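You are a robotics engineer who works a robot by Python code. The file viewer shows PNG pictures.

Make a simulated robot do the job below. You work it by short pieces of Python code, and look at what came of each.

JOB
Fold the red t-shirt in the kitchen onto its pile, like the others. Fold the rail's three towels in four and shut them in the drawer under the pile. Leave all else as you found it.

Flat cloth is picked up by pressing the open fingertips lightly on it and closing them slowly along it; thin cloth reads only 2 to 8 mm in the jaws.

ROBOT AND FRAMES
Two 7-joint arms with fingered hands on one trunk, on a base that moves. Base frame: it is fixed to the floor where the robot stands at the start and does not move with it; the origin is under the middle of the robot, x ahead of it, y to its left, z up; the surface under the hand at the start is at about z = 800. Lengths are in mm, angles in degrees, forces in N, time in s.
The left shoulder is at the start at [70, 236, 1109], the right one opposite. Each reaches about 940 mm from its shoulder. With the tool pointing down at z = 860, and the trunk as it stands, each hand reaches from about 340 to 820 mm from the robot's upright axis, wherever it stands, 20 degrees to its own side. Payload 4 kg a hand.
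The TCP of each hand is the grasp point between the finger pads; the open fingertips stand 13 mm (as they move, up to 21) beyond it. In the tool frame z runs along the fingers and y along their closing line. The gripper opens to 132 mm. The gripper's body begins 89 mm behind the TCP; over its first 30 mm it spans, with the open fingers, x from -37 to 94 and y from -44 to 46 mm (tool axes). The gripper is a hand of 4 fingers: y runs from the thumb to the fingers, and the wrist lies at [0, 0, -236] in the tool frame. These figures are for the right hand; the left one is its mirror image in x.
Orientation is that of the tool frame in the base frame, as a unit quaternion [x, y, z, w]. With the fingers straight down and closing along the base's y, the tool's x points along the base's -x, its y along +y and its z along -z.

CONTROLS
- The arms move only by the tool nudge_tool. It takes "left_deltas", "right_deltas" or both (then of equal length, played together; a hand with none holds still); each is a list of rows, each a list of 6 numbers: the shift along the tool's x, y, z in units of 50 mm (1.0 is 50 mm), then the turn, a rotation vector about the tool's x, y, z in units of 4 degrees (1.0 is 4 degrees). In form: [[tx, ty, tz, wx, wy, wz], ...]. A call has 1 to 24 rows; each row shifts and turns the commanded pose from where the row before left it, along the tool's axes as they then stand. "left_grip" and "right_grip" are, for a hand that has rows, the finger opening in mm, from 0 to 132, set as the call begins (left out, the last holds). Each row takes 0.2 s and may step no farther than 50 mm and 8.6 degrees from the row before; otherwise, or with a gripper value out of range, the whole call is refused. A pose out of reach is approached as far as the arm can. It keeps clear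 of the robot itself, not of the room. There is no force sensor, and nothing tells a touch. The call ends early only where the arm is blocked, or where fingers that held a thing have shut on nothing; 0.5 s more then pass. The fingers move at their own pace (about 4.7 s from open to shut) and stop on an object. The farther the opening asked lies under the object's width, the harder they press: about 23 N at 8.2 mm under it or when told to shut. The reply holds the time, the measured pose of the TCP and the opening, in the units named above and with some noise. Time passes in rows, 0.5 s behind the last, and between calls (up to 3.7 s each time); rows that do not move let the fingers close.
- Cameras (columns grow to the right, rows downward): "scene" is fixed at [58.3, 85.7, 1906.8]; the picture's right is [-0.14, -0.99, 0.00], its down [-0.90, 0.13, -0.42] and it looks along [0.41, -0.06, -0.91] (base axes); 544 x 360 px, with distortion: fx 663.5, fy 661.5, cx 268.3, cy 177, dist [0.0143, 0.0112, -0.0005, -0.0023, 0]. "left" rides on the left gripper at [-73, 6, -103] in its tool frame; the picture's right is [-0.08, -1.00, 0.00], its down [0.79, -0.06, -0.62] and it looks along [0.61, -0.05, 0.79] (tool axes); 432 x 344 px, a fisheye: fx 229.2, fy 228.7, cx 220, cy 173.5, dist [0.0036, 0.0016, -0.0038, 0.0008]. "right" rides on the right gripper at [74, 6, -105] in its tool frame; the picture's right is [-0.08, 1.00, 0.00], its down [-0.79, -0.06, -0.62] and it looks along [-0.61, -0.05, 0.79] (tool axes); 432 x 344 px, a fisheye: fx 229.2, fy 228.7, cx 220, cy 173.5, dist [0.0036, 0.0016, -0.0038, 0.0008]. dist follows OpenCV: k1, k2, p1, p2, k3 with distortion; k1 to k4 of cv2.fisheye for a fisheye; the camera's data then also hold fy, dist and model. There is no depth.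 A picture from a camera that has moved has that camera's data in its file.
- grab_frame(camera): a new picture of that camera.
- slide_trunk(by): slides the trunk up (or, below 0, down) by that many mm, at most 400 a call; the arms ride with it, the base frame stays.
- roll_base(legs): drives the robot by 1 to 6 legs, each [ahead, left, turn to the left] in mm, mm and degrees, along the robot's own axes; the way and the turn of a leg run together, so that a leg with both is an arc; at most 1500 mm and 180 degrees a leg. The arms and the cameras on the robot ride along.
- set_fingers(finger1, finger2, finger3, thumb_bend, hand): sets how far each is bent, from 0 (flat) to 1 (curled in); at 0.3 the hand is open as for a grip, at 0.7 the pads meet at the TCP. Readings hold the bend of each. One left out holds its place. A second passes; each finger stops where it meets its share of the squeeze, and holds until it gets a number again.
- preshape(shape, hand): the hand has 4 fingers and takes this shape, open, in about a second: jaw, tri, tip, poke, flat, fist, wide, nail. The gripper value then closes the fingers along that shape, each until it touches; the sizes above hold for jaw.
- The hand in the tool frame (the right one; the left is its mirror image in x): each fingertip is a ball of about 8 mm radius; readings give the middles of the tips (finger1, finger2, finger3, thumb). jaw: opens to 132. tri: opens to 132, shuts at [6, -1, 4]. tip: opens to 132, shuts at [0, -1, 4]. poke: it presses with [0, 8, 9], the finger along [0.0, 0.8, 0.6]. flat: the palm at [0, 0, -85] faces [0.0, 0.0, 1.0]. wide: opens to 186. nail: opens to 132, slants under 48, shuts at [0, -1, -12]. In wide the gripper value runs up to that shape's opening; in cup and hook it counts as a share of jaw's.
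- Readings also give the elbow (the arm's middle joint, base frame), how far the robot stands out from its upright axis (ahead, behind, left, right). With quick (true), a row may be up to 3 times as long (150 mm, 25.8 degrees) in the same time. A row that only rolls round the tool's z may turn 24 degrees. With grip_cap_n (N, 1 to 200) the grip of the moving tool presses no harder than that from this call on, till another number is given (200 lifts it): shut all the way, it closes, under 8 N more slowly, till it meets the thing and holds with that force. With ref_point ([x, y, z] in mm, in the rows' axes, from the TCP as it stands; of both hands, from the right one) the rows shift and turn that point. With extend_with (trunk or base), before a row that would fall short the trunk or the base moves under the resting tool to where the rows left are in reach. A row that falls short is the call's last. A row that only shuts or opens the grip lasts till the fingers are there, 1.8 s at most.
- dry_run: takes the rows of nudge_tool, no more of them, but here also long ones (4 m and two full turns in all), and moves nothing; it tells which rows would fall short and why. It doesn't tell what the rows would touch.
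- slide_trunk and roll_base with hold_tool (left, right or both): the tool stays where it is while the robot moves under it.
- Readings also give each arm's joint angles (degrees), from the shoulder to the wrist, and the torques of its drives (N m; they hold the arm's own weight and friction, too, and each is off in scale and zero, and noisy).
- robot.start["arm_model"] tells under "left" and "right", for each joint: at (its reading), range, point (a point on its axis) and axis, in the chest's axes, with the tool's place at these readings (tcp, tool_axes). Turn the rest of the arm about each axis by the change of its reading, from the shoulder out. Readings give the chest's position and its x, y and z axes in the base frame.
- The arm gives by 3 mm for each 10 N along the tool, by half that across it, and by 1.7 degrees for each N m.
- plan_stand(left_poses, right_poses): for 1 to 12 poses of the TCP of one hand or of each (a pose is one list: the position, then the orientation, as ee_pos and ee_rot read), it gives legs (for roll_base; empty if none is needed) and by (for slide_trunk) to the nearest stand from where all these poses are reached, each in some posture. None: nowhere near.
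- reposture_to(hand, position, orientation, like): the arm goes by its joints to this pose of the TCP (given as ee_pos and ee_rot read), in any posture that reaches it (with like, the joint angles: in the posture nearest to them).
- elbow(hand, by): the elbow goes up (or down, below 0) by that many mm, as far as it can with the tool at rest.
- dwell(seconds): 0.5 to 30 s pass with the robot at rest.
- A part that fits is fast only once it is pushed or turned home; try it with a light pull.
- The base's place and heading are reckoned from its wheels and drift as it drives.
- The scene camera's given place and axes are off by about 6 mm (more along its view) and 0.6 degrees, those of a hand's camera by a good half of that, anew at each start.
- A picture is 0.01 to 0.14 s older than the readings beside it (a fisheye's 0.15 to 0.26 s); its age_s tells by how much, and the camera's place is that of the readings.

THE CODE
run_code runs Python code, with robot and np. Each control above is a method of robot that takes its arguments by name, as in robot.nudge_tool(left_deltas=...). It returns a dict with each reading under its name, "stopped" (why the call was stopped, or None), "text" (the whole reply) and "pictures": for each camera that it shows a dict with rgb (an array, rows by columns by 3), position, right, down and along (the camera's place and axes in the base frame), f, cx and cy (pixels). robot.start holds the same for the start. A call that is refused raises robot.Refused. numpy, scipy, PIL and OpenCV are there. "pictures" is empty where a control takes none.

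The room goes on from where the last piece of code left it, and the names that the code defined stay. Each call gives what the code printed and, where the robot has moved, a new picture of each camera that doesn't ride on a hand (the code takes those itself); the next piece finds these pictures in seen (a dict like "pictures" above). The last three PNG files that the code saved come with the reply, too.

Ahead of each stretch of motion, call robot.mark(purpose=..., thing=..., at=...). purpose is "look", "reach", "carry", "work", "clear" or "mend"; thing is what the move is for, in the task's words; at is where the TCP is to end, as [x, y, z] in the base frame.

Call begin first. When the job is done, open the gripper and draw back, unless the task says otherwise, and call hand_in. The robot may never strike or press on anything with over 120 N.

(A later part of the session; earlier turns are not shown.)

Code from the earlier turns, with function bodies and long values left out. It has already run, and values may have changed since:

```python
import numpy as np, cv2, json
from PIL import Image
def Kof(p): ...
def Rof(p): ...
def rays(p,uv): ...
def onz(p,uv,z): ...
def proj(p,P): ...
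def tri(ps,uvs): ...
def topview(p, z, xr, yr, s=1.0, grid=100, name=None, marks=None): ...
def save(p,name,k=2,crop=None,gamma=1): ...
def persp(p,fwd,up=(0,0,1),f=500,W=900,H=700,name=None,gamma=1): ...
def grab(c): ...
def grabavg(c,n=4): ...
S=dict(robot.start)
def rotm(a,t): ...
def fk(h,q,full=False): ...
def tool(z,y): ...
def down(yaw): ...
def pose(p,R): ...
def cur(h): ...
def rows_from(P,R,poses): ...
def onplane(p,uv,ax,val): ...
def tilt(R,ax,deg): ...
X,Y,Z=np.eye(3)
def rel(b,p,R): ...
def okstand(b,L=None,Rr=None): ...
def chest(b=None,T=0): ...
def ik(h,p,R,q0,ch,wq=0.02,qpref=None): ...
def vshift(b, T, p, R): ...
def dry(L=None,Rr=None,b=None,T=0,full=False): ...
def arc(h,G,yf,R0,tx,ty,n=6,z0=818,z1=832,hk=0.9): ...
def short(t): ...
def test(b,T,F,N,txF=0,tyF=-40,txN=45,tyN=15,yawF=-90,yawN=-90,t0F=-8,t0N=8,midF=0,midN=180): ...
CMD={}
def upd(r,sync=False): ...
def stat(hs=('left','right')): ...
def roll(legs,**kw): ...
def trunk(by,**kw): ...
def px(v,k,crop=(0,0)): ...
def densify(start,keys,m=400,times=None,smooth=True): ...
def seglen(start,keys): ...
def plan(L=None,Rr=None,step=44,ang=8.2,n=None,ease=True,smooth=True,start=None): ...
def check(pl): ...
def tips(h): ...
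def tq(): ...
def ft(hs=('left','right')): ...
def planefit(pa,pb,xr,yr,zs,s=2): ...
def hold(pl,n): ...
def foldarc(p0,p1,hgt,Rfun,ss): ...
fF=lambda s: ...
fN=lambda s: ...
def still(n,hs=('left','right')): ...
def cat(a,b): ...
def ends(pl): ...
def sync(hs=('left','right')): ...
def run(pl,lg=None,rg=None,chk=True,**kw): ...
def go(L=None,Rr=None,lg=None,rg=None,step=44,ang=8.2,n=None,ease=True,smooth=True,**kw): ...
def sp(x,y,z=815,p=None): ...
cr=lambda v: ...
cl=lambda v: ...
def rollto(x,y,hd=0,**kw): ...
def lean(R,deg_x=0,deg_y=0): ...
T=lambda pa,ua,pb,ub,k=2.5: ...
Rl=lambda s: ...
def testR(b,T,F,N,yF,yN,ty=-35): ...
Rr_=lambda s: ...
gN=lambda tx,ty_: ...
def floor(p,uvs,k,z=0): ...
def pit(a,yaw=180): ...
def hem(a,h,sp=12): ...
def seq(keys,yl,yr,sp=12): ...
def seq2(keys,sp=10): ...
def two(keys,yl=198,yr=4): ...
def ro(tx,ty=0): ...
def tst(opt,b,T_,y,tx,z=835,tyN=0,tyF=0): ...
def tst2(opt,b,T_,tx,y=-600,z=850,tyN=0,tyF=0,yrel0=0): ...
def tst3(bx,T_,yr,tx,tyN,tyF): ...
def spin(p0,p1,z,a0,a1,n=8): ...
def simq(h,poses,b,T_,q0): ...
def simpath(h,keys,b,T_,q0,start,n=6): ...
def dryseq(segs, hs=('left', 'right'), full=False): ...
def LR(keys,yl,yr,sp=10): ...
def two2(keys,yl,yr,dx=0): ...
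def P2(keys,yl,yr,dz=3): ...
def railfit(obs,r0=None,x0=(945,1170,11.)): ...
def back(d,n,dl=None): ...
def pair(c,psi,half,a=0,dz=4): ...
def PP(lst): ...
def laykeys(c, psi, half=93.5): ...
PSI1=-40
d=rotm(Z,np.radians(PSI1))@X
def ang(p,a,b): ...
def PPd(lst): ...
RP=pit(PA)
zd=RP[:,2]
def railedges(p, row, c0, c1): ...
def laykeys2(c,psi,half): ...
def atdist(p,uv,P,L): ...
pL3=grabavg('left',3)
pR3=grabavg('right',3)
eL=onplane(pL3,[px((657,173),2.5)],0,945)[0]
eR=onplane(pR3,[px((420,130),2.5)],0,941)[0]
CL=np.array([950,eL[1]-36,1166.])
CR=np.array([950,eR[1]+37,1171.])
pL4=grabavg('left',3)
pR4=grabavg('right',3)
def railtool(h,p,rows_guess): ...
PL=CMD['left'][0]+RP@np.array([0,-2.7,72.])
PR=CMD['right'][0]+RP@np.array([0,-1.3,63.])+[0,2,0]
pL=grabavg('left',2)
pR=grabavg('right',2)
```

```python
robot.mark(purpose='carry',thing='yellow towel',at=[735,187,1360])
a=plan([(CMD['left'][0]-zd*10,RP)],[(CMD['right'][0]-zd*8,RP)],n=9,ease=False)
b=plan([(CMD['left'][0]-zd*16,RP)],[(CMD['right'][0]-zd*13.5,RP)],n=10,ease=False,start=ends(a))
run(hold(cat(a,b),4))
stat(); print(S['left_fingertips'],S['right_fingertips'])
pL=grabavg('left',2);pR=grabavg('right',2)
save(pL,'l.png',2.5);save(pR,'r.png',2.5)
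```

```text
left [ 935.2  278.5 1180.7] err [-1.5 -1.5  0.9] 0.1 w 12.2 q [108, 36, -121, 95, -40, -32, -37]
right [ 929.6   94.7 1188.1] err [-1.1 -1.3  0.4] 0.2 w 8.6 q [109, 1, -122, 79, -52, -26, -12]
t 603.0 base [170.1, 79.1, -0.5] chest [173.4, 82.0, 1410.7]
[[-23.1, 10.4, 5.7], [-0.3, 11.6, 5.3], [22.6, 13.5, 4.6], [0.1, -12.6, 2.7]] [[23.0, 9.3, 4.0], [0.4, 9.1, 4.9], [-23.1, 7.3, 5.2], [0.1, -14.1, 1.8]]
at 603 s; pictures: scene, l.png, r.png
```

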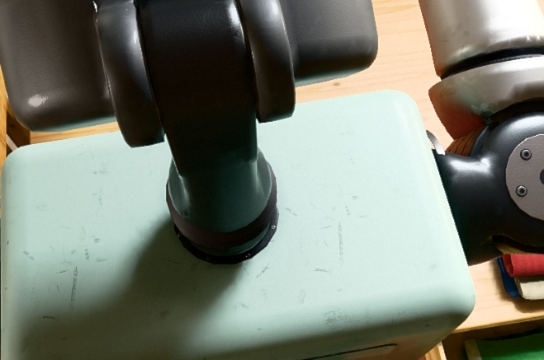

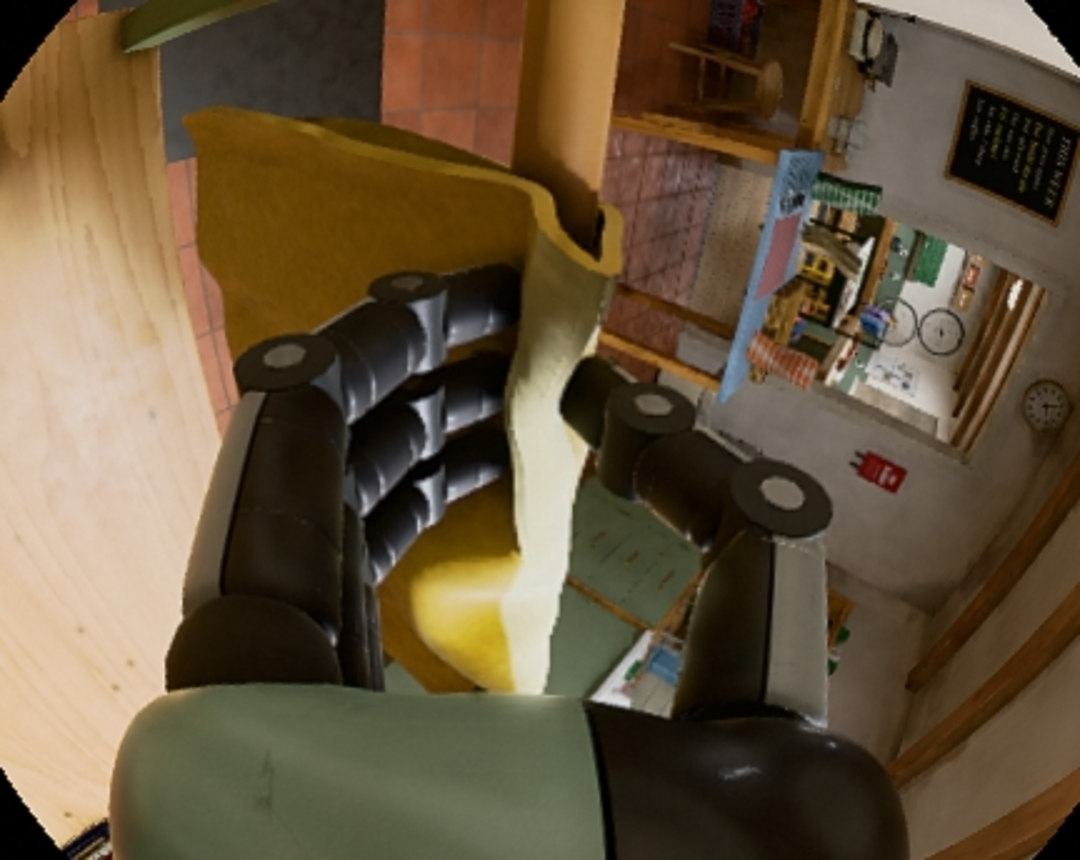

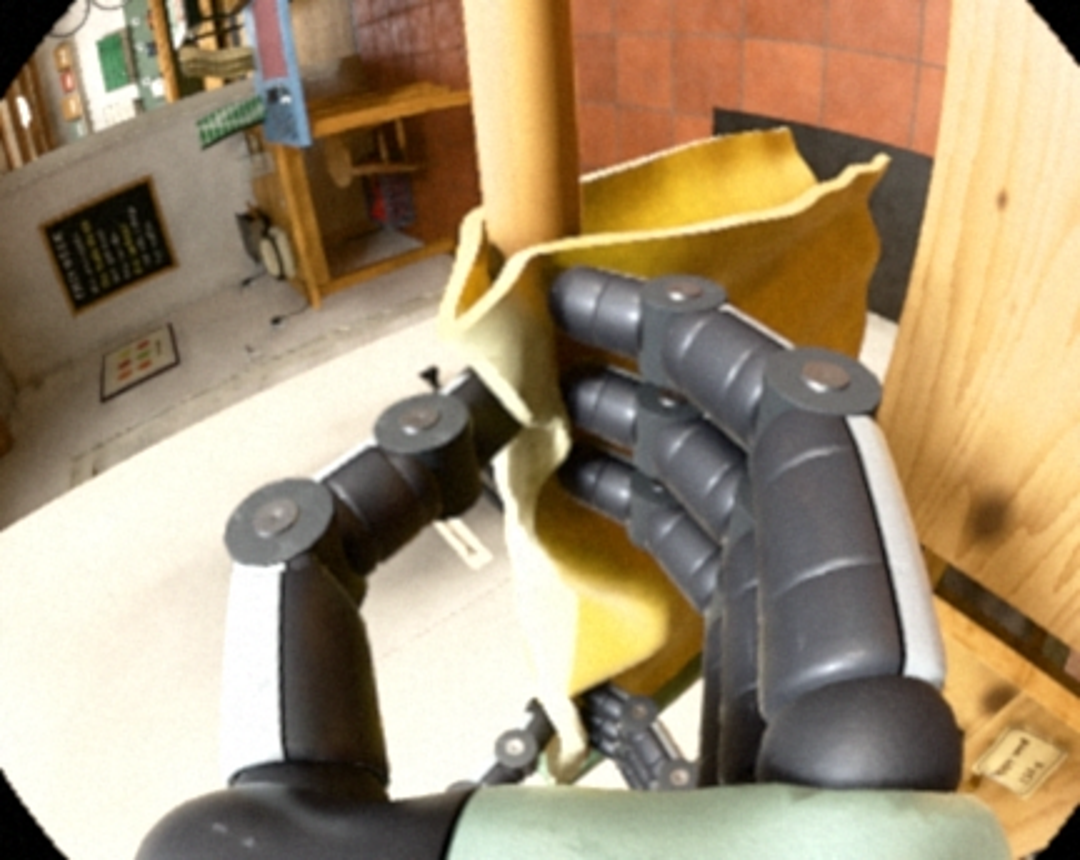

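```python
L=[((921,280,1197),RP),((893,280,1290),pit(42)),((822,265,1355),pit(35)),((735,200,1360),pit(35))]
Rr=[((917,95.5,1202),RP),((891,95,1294),pit(42)),((822,80,1359),pit(35)),((735,15,1364),pit(35))]
pl=plan(L,Rr,step=26); print(check(pl))
run(cat(still(1),pl),grip_cap_n=9,lg=0,rg=0)
stat(); print(S['left_fingertips'],S['right_fingertips'])
assert min(S['left_width'],S['right_width'])>1.0
robot.mark(purpose='carry',thing='yellow towel',at=[382,-26,826])
rollto(-95,35,0)
trunk(-155)
pL=grab('left');pR=grab('right')
save(pL,'l.png',2.5);save(pR,'r.png',2.5)
stat()
```

```text
(14, ['every row is in reach'])
left [ 732.   197.6 1361.1] err [-3.  -2.4  1.1] 0.2 w 6.0 q [144, 29, -114, 118, -70, 7, -3]
right [ 732.6   13.9 1365.8] err [-2.4 -1.1  1.8] 0.2 w 3.4 q [143, 20, -112, 113, -68, 9, 1]
t 607.3 base [170.1, 79.1, -0.5] chest [172.2, 81.2, 1409.6]
[[-23.3, 6.9, 4.1], [-0.1, 11.6, 5.7], [22.9, 5.8, 3.9], [0.1, -10.3, 2.2]] [[22.5, 6.8, 4.0], [-0.3, 10.1, 6.0], [-23.3, 3.2, 3.5], [-0.6, -11.5, 3.4]]
left [ 459.1  160.9 1207.4] err [0. 0. 0.] 0.0 w 6.0 q [144, 29, -114, 118, -70, 7, -3]
right [ 461.6  -23.6 1211.2] err [0. 0. 0.] 0.0 w 3.4 q [143, 20, -112, 113, -69, 9, 1]
t 613.0 base [-106.0, 35.2, 0.2] chest [-99.3, 38.3, 1254.4]
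at 614 s; pictures: scene, l.png, r.png
```

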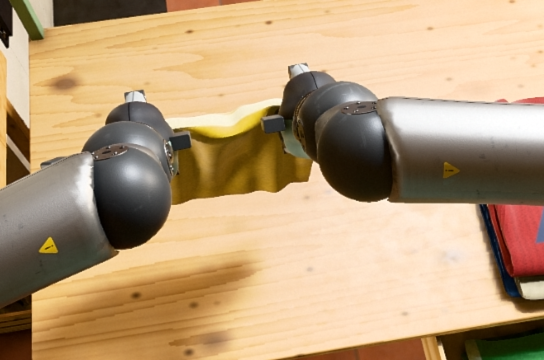

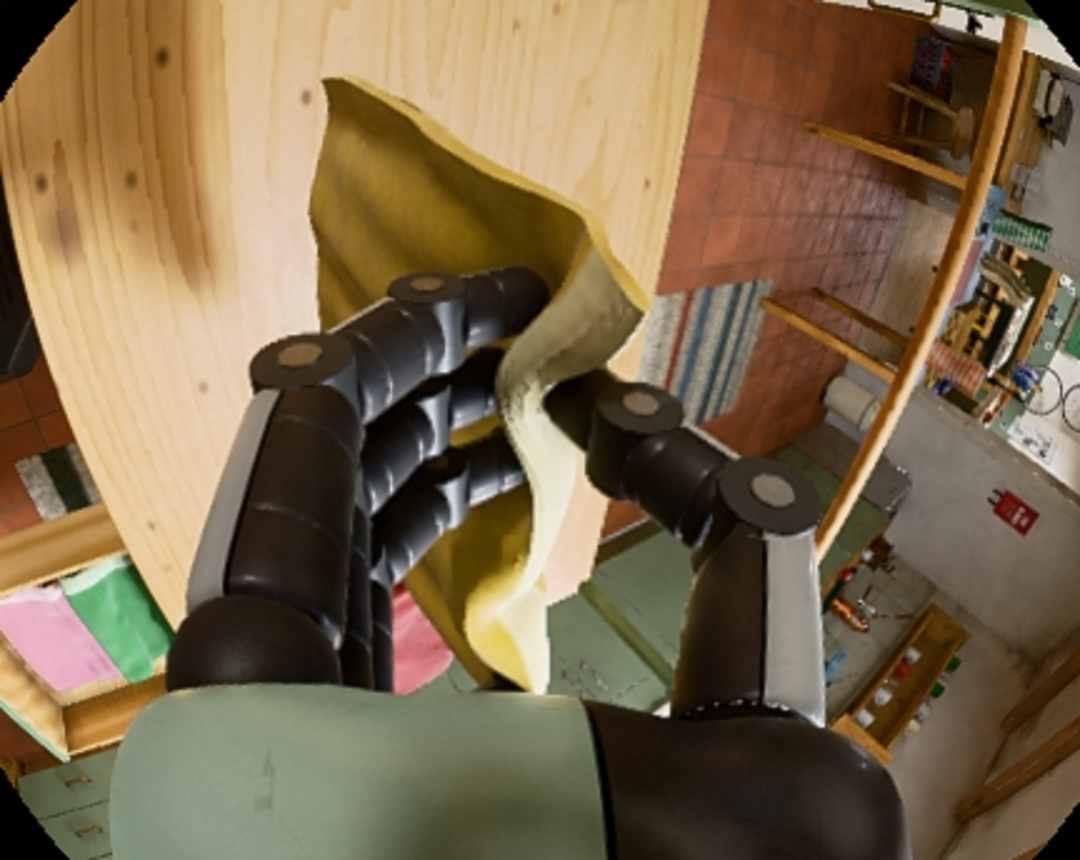

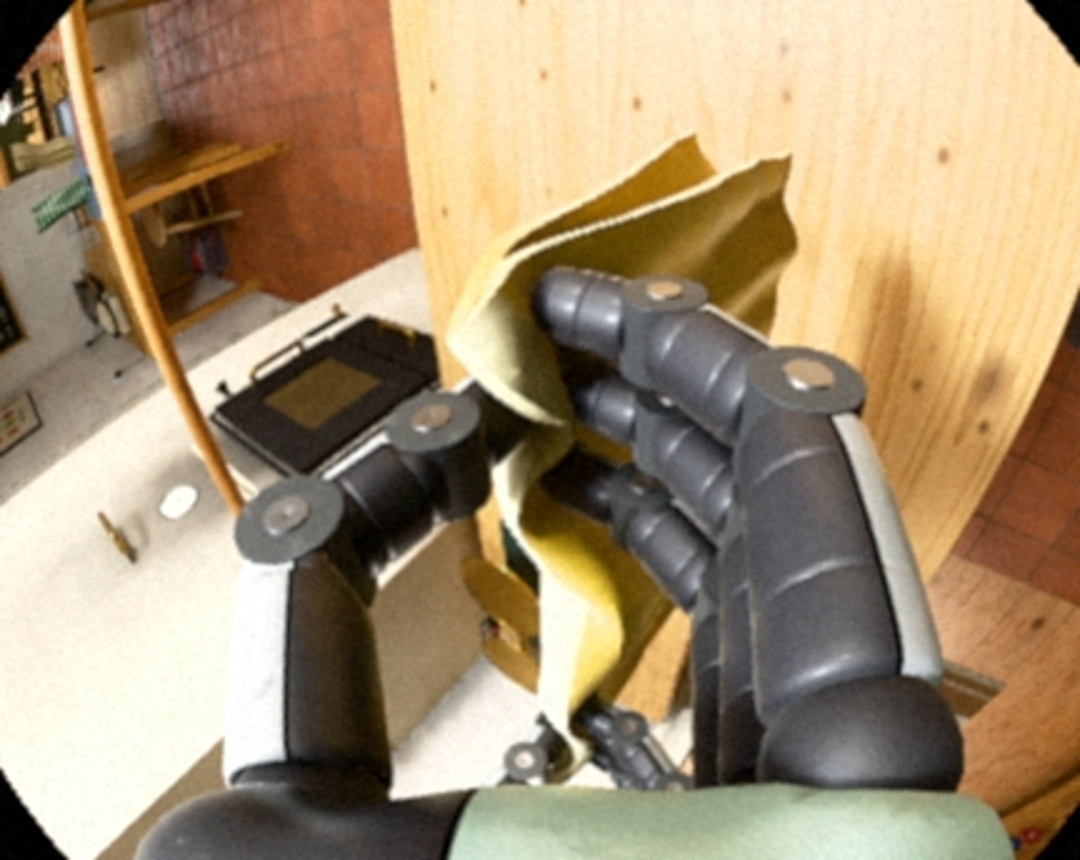

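```python
c=(462,-100); C0=np.array([*c,0.])
ks=laykeys2(c,PSI1,93)
K=PP([((520,-60,1180),-18,93,31)]+ks)
pl=plan(K['left'],K['right'],step=28,ang=5); print(check(pl))
run(pl)
stat()
pL=grabavg('left',2);pR=grabavg('right',2)
save(pL,'l.png',2.5);save(pR,'r.png',2.5)
```

```text
(29, ['every row is in reach'])
left [434.5  45.1 823. ] err [ 0.8 -0.1 -1. ] 0.2 w 5.5 q [82, 33, -124, 112, -9, -38, -79]
right [315.9 -96.2 826.6] err [ 1.8  1.1 -1.4] 0.2 w 3.1 q [98, -22, -142, 117, -82, -19, 92]
t 623.0 base [-106.0, 35.2, 0.2] chest [-98.9, 38.9, 1254.9]
at 623 s; pictures: scene, l.png, r.png
```

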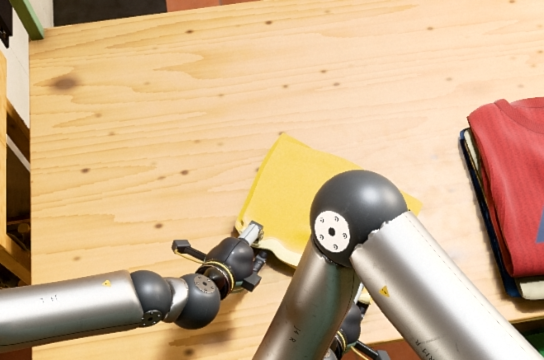

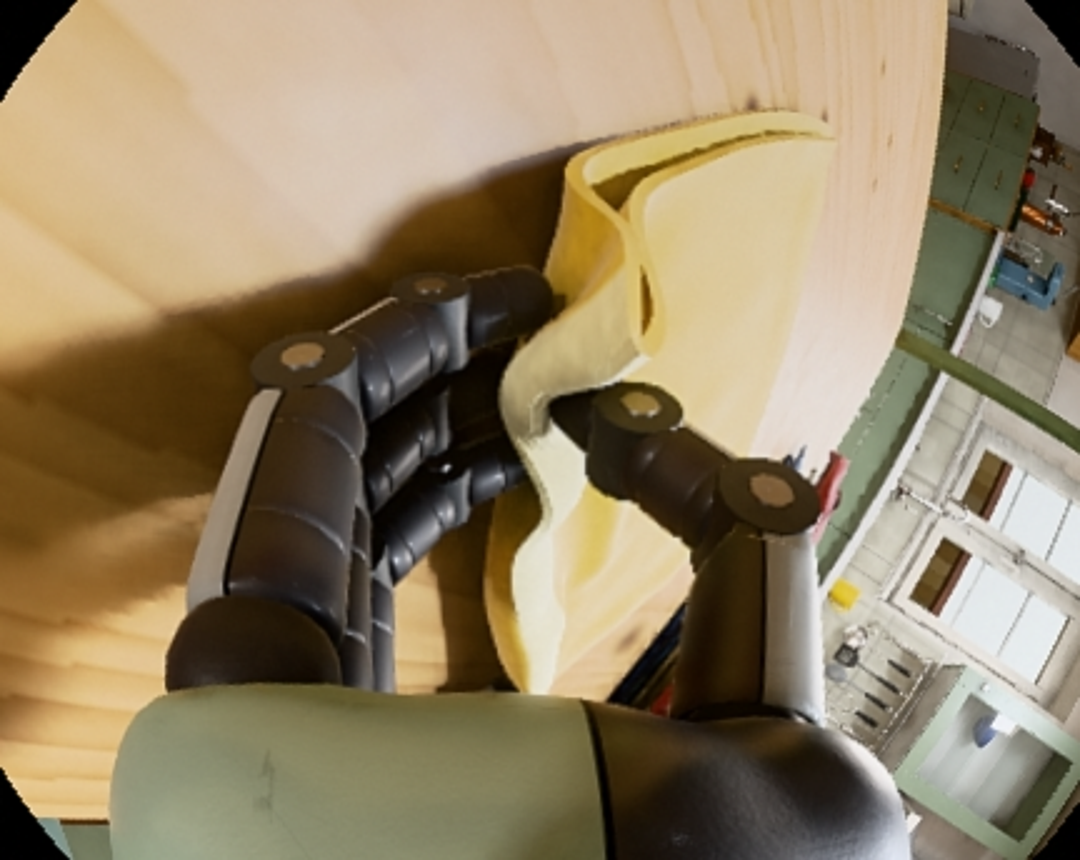

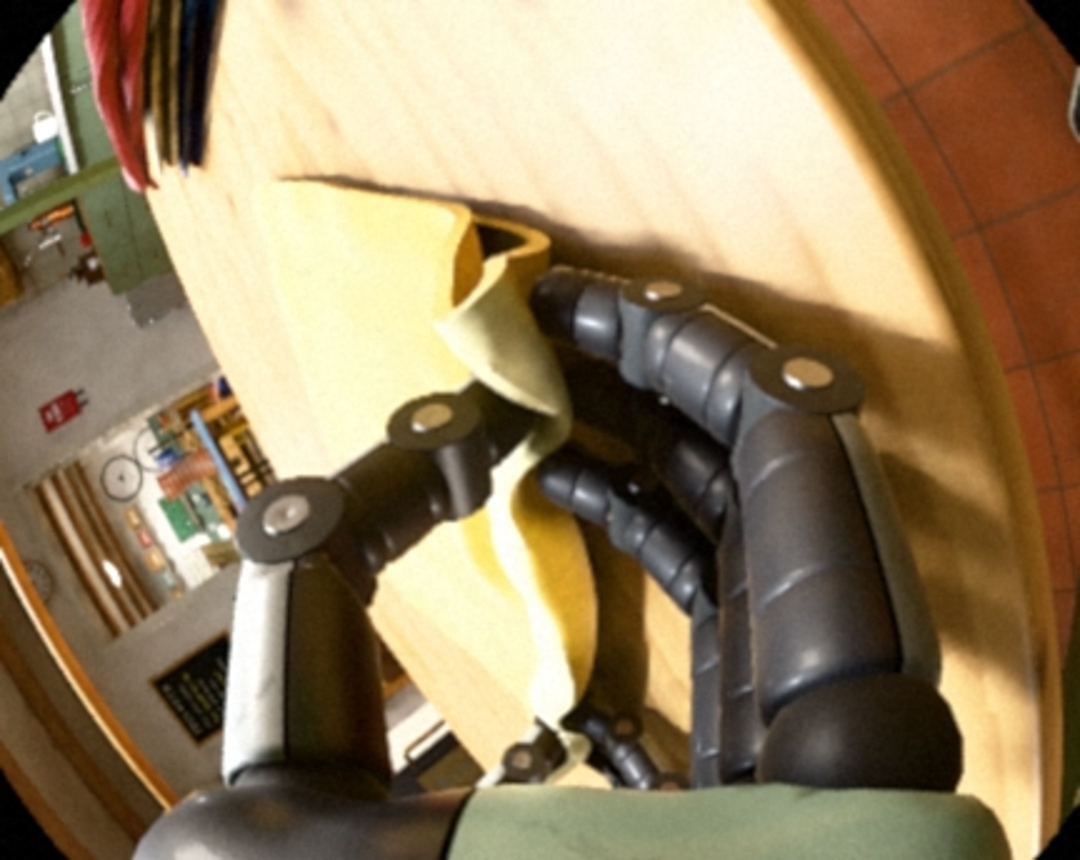

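```python
robot.mark(purpose='clear',thing='yellow towel',at=[350,-5,900])
K1=PP([(C0-117*d+[0,0,830],PSI1,93,45)])
a=plan(K1['left'],K1['right'],n=6)
K2=PP([(C0-140*d+[0,0,845],PSI1,95,42),(C0-140*d+[0,0,900],PSI1+8,100,32)])
b=plan(K2['left'],K2['right'],start=ends(a),step=30)
pl=cat(a,b); print(check(pl)); run(pl,lg=34,rg=34,grip_cap_n=200)
robot.mark(purpose='reach',thing='yellow towel',at=[458,-88,815])
K=PP([((412,-47,920),5,100,14),((458,-88,885),52,84,0)])
pl=plan(K['left'],K['right']); print(check(pl)); run(pl,lg=50,rg=50)
stat()
pL=grabavg('left',3);pR=grabavg('right',3)
mk=[cur('left')[0],cur('right')[0]]
a=topview(pL,803,(250,700),(-330,150),1.5,50,marks=mk);b_=topview(pR,809,(250,700),(-330,150),1.5,50,marks=mk)
im=np.hstack([a,b_]); Image.fromarray(im).save('t.png')
Image.fromarray(cv2.normalize(im[...,2],None,0,255,cv2.NORM_MINMAX)).save('t2.png')
p=grabavg('scene',2); topview(p,806,(230,700),(-330,170),1.8,50,'s.png')
```

```text
(10, ['every row is in reach'])
(12, ['every row is in reach'])
left [393.6 -36.8 883.4] err [ 1.8 -0.5 -1.6] 0.2 w 48.9 q [98, -4, -112, 82, -69, 11, 49]
right [ 525.8 -139.5  887.8] err [ 1.6  0.2 -1.2] 0.4 w 48.6 q [102, 20, -125, 74, -63, 19, -86]
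t 630.5 base [-106.0, 35.2, 0.2] chest [-97.8, 36.8, 1254.7]
at 631 s; pictures: scene, t.png, t2.png, s.png
```

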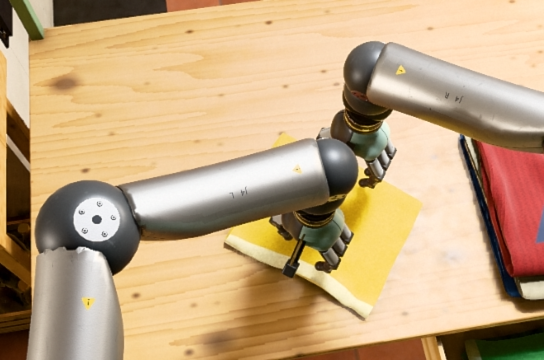

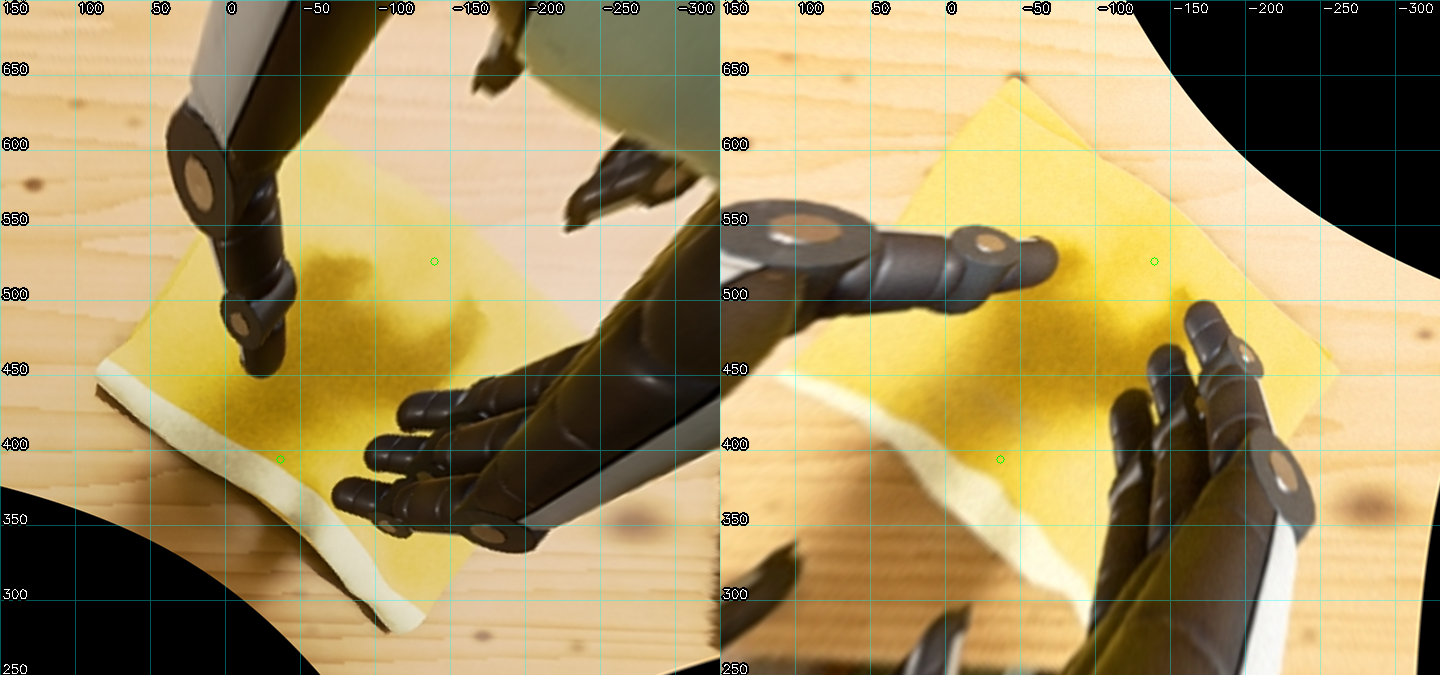

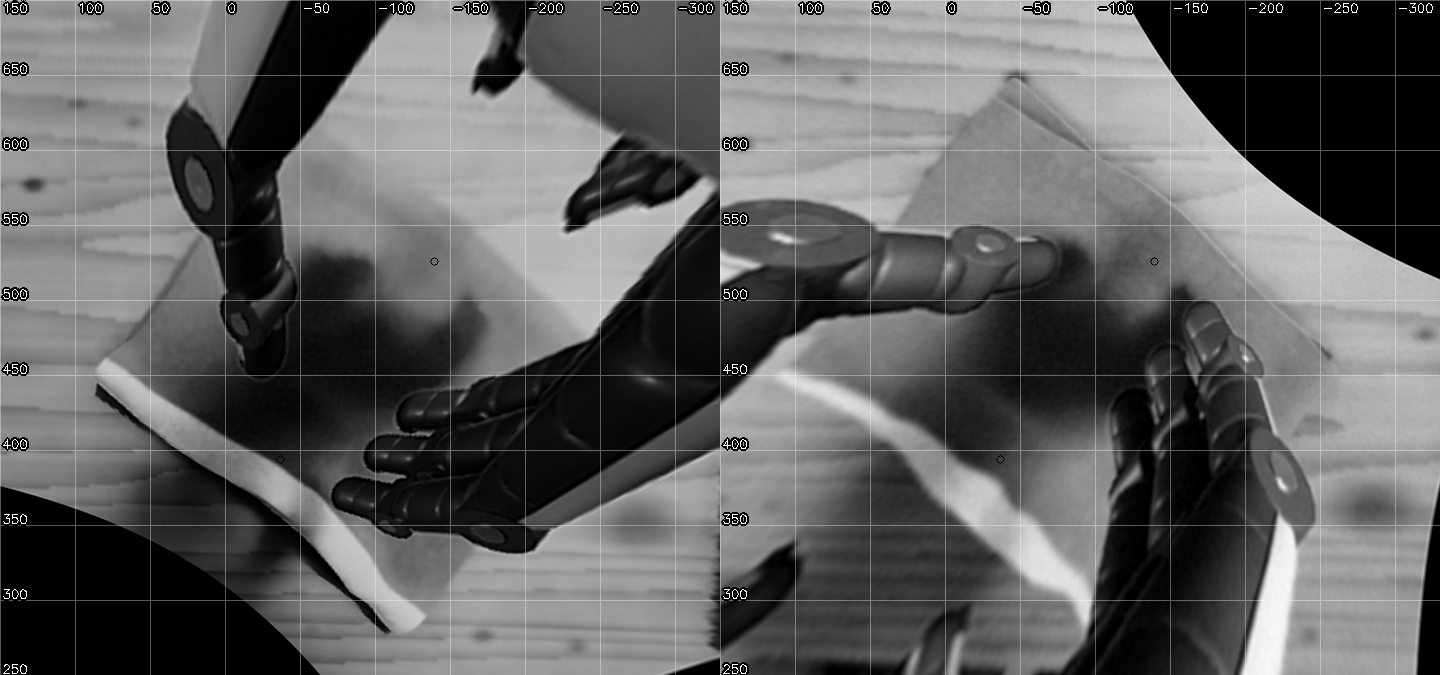

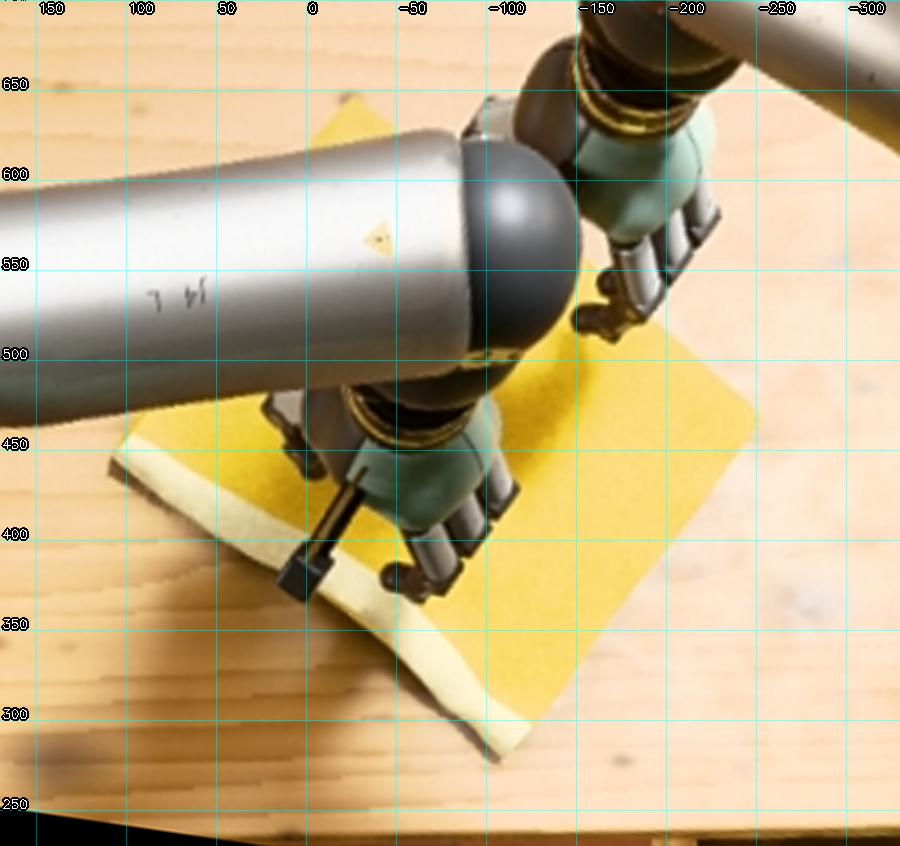

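```python
R53=rotm(Z,np.radians(53.5))@pit(0)
pl_,pr_=np.array([397.6,-41.3]),np.array([528.2,-138.2])
go([((*pl_,832),R53),((*pl_,814.5),R53)],[((*pr_,836),R53),((*pr_,818.8),R53)],step=20,smooth=False)
stat()
assert all(0.5<cur(h)[0][2]-CMD[h][0][2]<5 for h in('left','right'))
run(still(12),lg=0,rg=0,grip_cap_n=14)
stat(); print(S['left_fingertips'],S['right_fingertips'])
robot.mark(purpose='work',thing='yellow towel',at=[464,-91,990])
go([((*pl_,880),R53)],[((*pr_,884.5),R53)],step=16)
stat()
pL=grabavg('left',2);pR=grabavg('right',2)
save(pL,'l.png',2.5);save(pR,'r.png',2.5)
```

```text
left [399.  -42.2 816.5] err [ 1.4 -0.9  2. ] 0.5 w 49.7 q [91, -7, -116, 75, -64, 8, 46]
right [ 530.1 -137.7  821.8] err [1.9 0.5 3. ] 0.3 w 49.1 q [95, 16, -127, 67, -58, 18, -89]
t 632.0 base [-106.0, 35.2, 0.2] chest [-100.0, 37.1, 1255.3]
left [398.7 -43.6 816.1] err [ 1.1 -2.3  1.6] 0.3 w 5.7 q [91, -7, -116, 75, -64, 8, 46]
right [ 530.3 -137.6  821.7] err [2.1 0.6 2.9] 0.2 w 6.5 q [95, 16, -127, 67, -58, 18, -89]
t 637.6 base [-106.0, 35.2, 0.2] chest [-100.1, 36.6, 1254.9]
[[-22.5, 2.8, 4.8], [-0.7, 9.6, 4.2], [23.3, 3.0, 5.9], [-0.4, -16.3, 3.5]] [[23.2, 3.8, 6.0], [0.0, 7.2, 5.5], [-23.1, 5.7, 5.8], [0.3, -18.6, 4.1]]
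left [399.3 -41.6 878.6] err [ 1.7 -0.3 -1.4] 0.3 w 4.9 q [98, -5, -112, 80, -68, 12, 49]
right [ 530.2 -137.5  882.8] err [ 2.   0.7 -1.7] 0.3 w 6.5 q [102, 19, -125, 72, -63, 20, -88]
t 639.3 base [-106.0, 35.2, 0.2] chest [-97.8, 36.7, 1252.8]
at 639 s; pictures: scene, l.png, r.png
```

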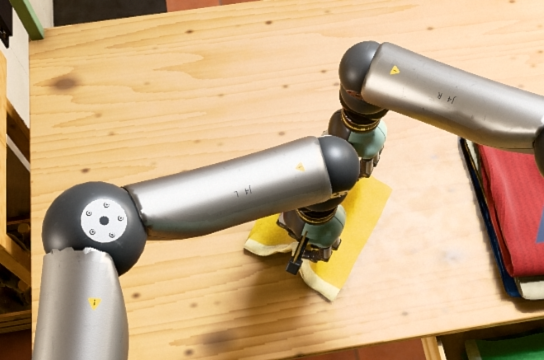

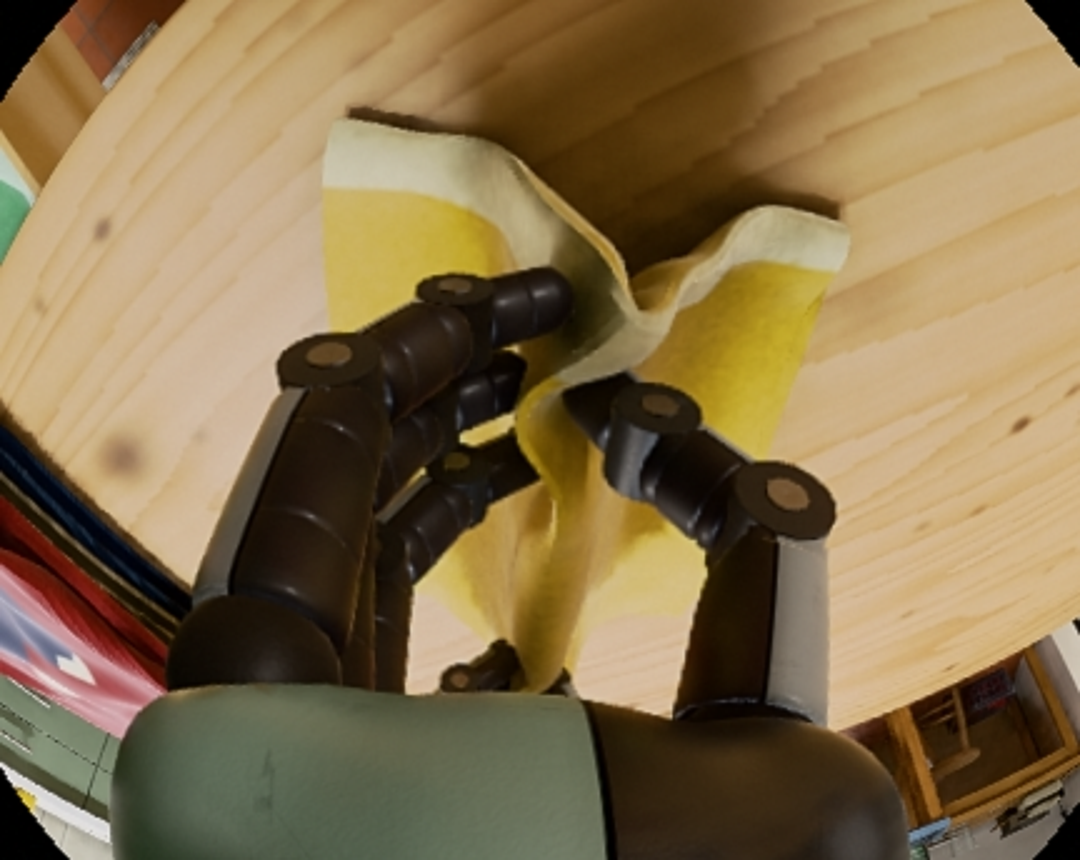

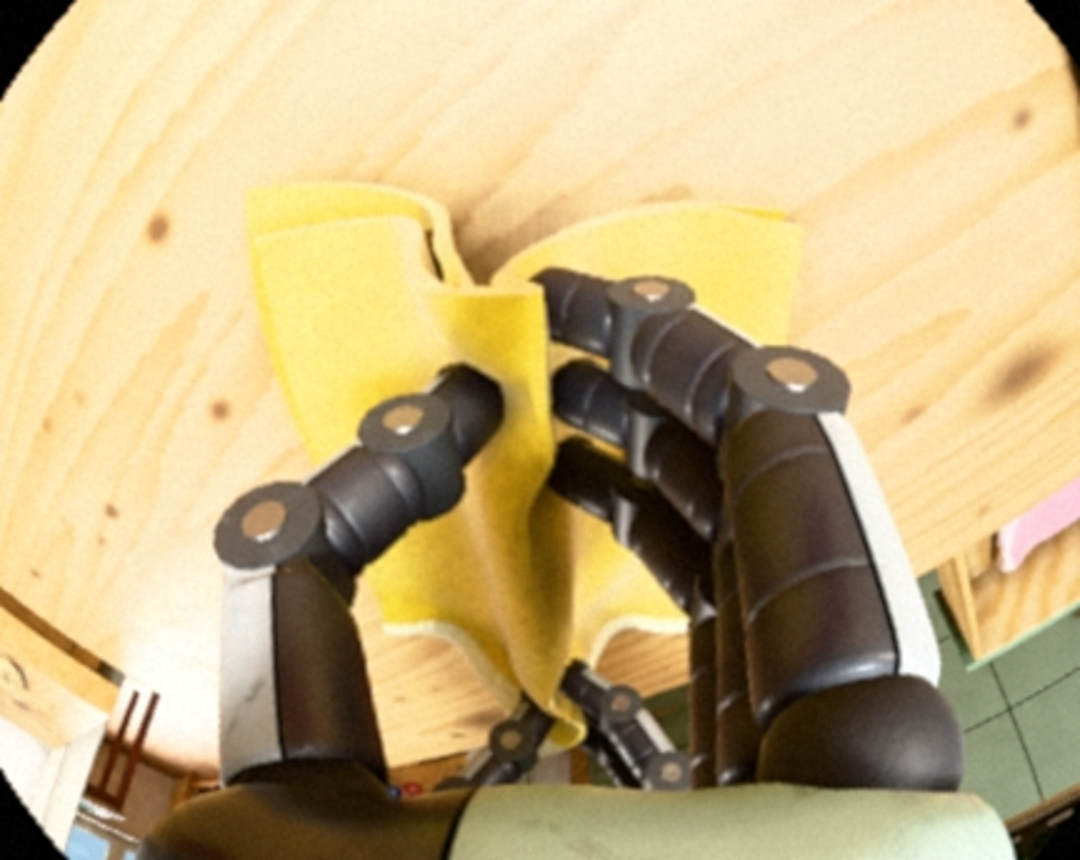

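```python
HALF=81
cc=(pl_+pr_)/2
K=PP([((*cc,960),53.5,HALF,0),((420,-60,1000),30,HALF,-2),((300,0,1015),2,HALF,-8),((190,10,1020),0,HALF,-18)])
pl=plan(K['left'],K['right'],step=30,ang=6); print(check(pl))
s3=PPd([((-185,-408,905),0,HALF,-26),((-180,-408,862),0,HALF,-27),((-110,-408,832),0,HALF,-28),((-45,-408,805),0,HALF,-29),((-10,-408,770),0,HALF,-30),((30,-408,738),0,HALF,-31),((66,-408,732),0,HALF,-31)])
print(dryseq([((-106,35.2,0.2),146,K),((-420,-383,0),60,s3)]))
run(pl)
robot.mark(purpose='carry',thing='yellow towel',at=[66,-408,735])
bx,by,bh=S['robot x, y, heading']
roll([[-150,-70,-bh],[-420-bx+150,-383-by+70,0]])
trunk(-85)
stat()
pL=grabavg('left',2);pR=grabavg('right',2)
save(pL,'l.png',2.5);save(pR,'r.png',2.5)
a=topview(pL,688,(-150,300),(-620,-200),1.6,50);b_=topview(pR,698,(-150,300),(-620,-200),1.6,50)
im=np.hstack([a,b_]); Image.fromarray((255*(im/255.)**.7).astype(np.uint8)).save('t.png')
```

```text
(18, ['every row is in reach'])
['every row is in reach']
left [-118.9 -329.9  933.5] err [0. 0. 0.] 0.0 w 2.6 q [116, 22, -104, 130, -65, 33, 20]
right [-117.3 -489.7  938. ] err [0. 0. 0.] 0.0 w 6.5 q [118, 31, -106, 135, -68, 34, 15]
t 648.9 base [-414.4, -382.6, 0.2] chest [-408.0, -384.6, 1169.4]
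at 650 s; pictures: scene, l.png, r.png, t.png
```

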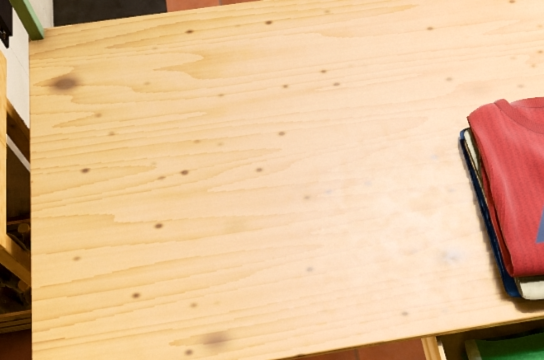

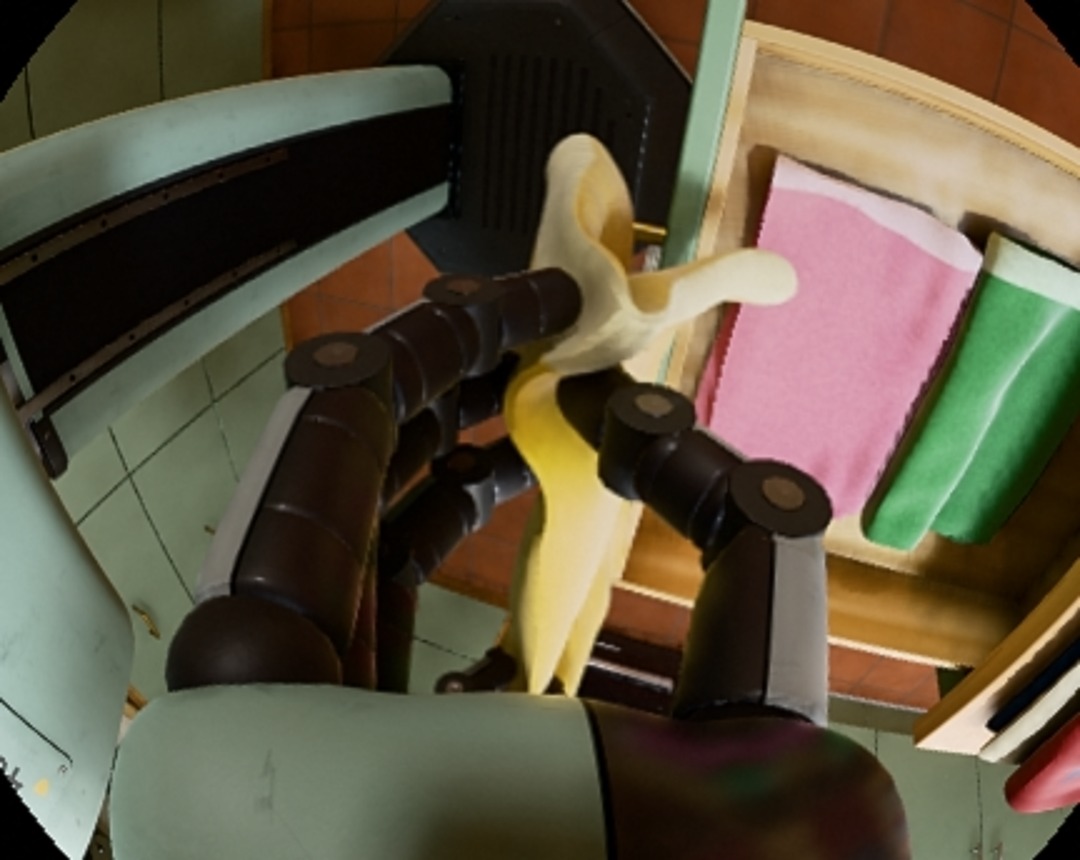

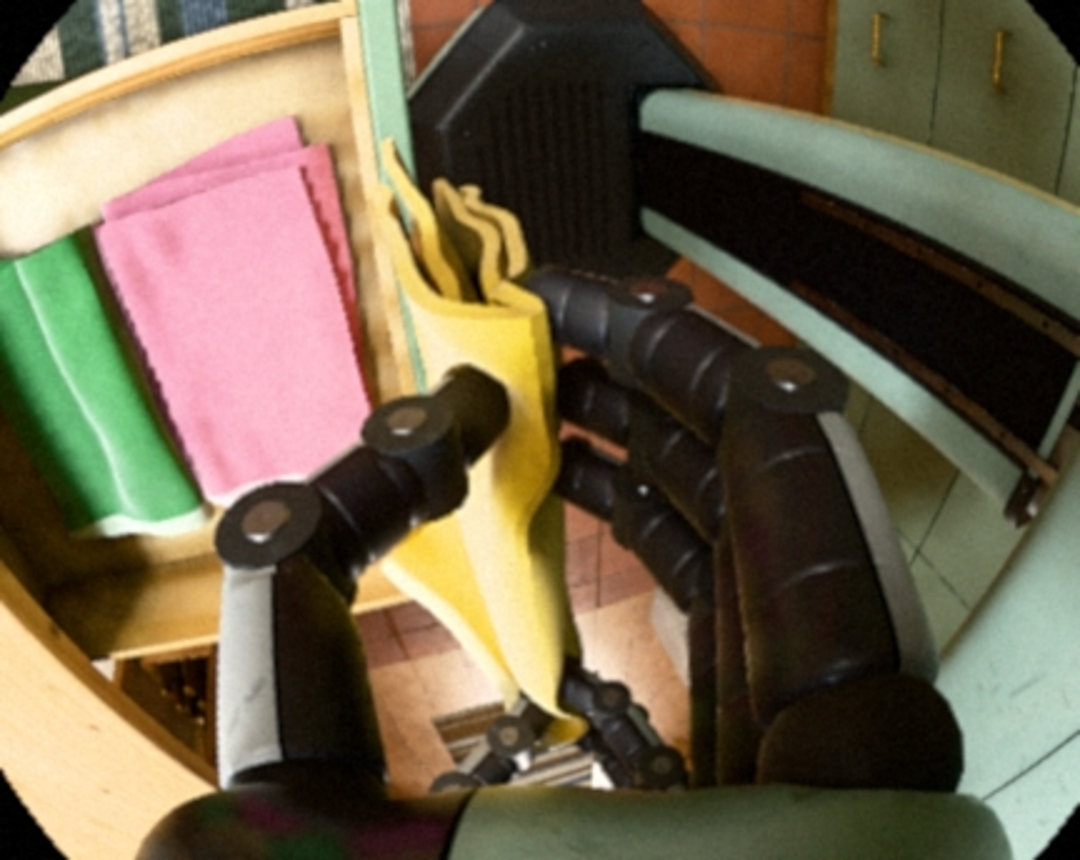

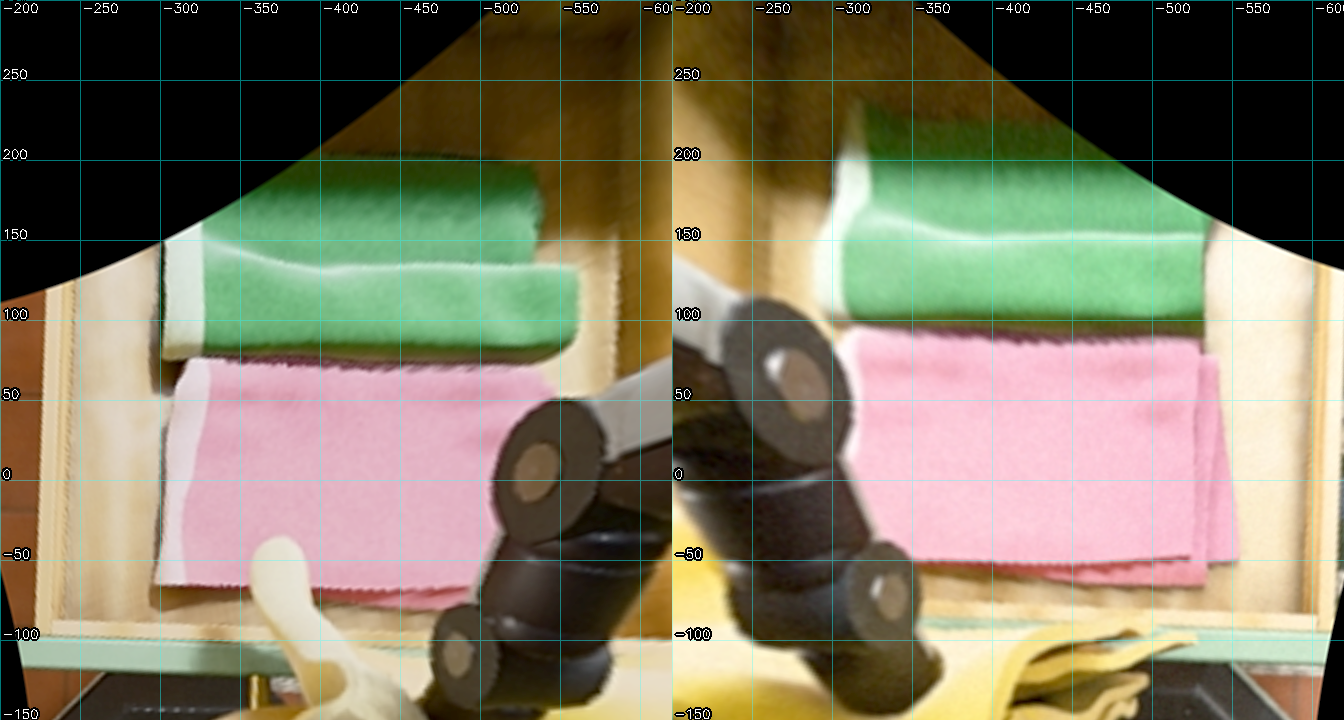

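```python
YC=-417
print(atdist(pL,(785,275),cur('left')[0],128))
K=PPd([((-170,YC,925),0,HALF,-25),((-198,YC,895),0,HALF,-29),((-188,YC,858),0,HALF,-29),((-118,YC,832),0,HALF,-29),((-53,YC,806),0,HALF,-29)])
pl=plan(K['left'],K['right'],step=22,ang=6); print(check(pl)); run(pl)
stat()
pL=grabavg('left',2);pR=grabavg('right',2)
save(pL,'l.png',2.5);save(pR,'r.png',2.5)
```

```text
[ -62. -327.  819.]
(14, ['every row is in reach'])
left [ -52.4 -336.9  806.4] err [ 0.6 -0.9  0.4] 0.2 w 2.6 q [102, 13, -120, 103, -63, 34, -3]
right [ -52.2 -497.8  812.2] err [0.8 0.2 0.2] 0.2 w 6.5 q [103, 24, -120, 108, -66, 32, -8]
t 653.0 base [-414.4, -382.6, 0.2] chest [-406.8, -384.8, 1169.9]
at 653 s; pictures: scene, l.png, r.png
```

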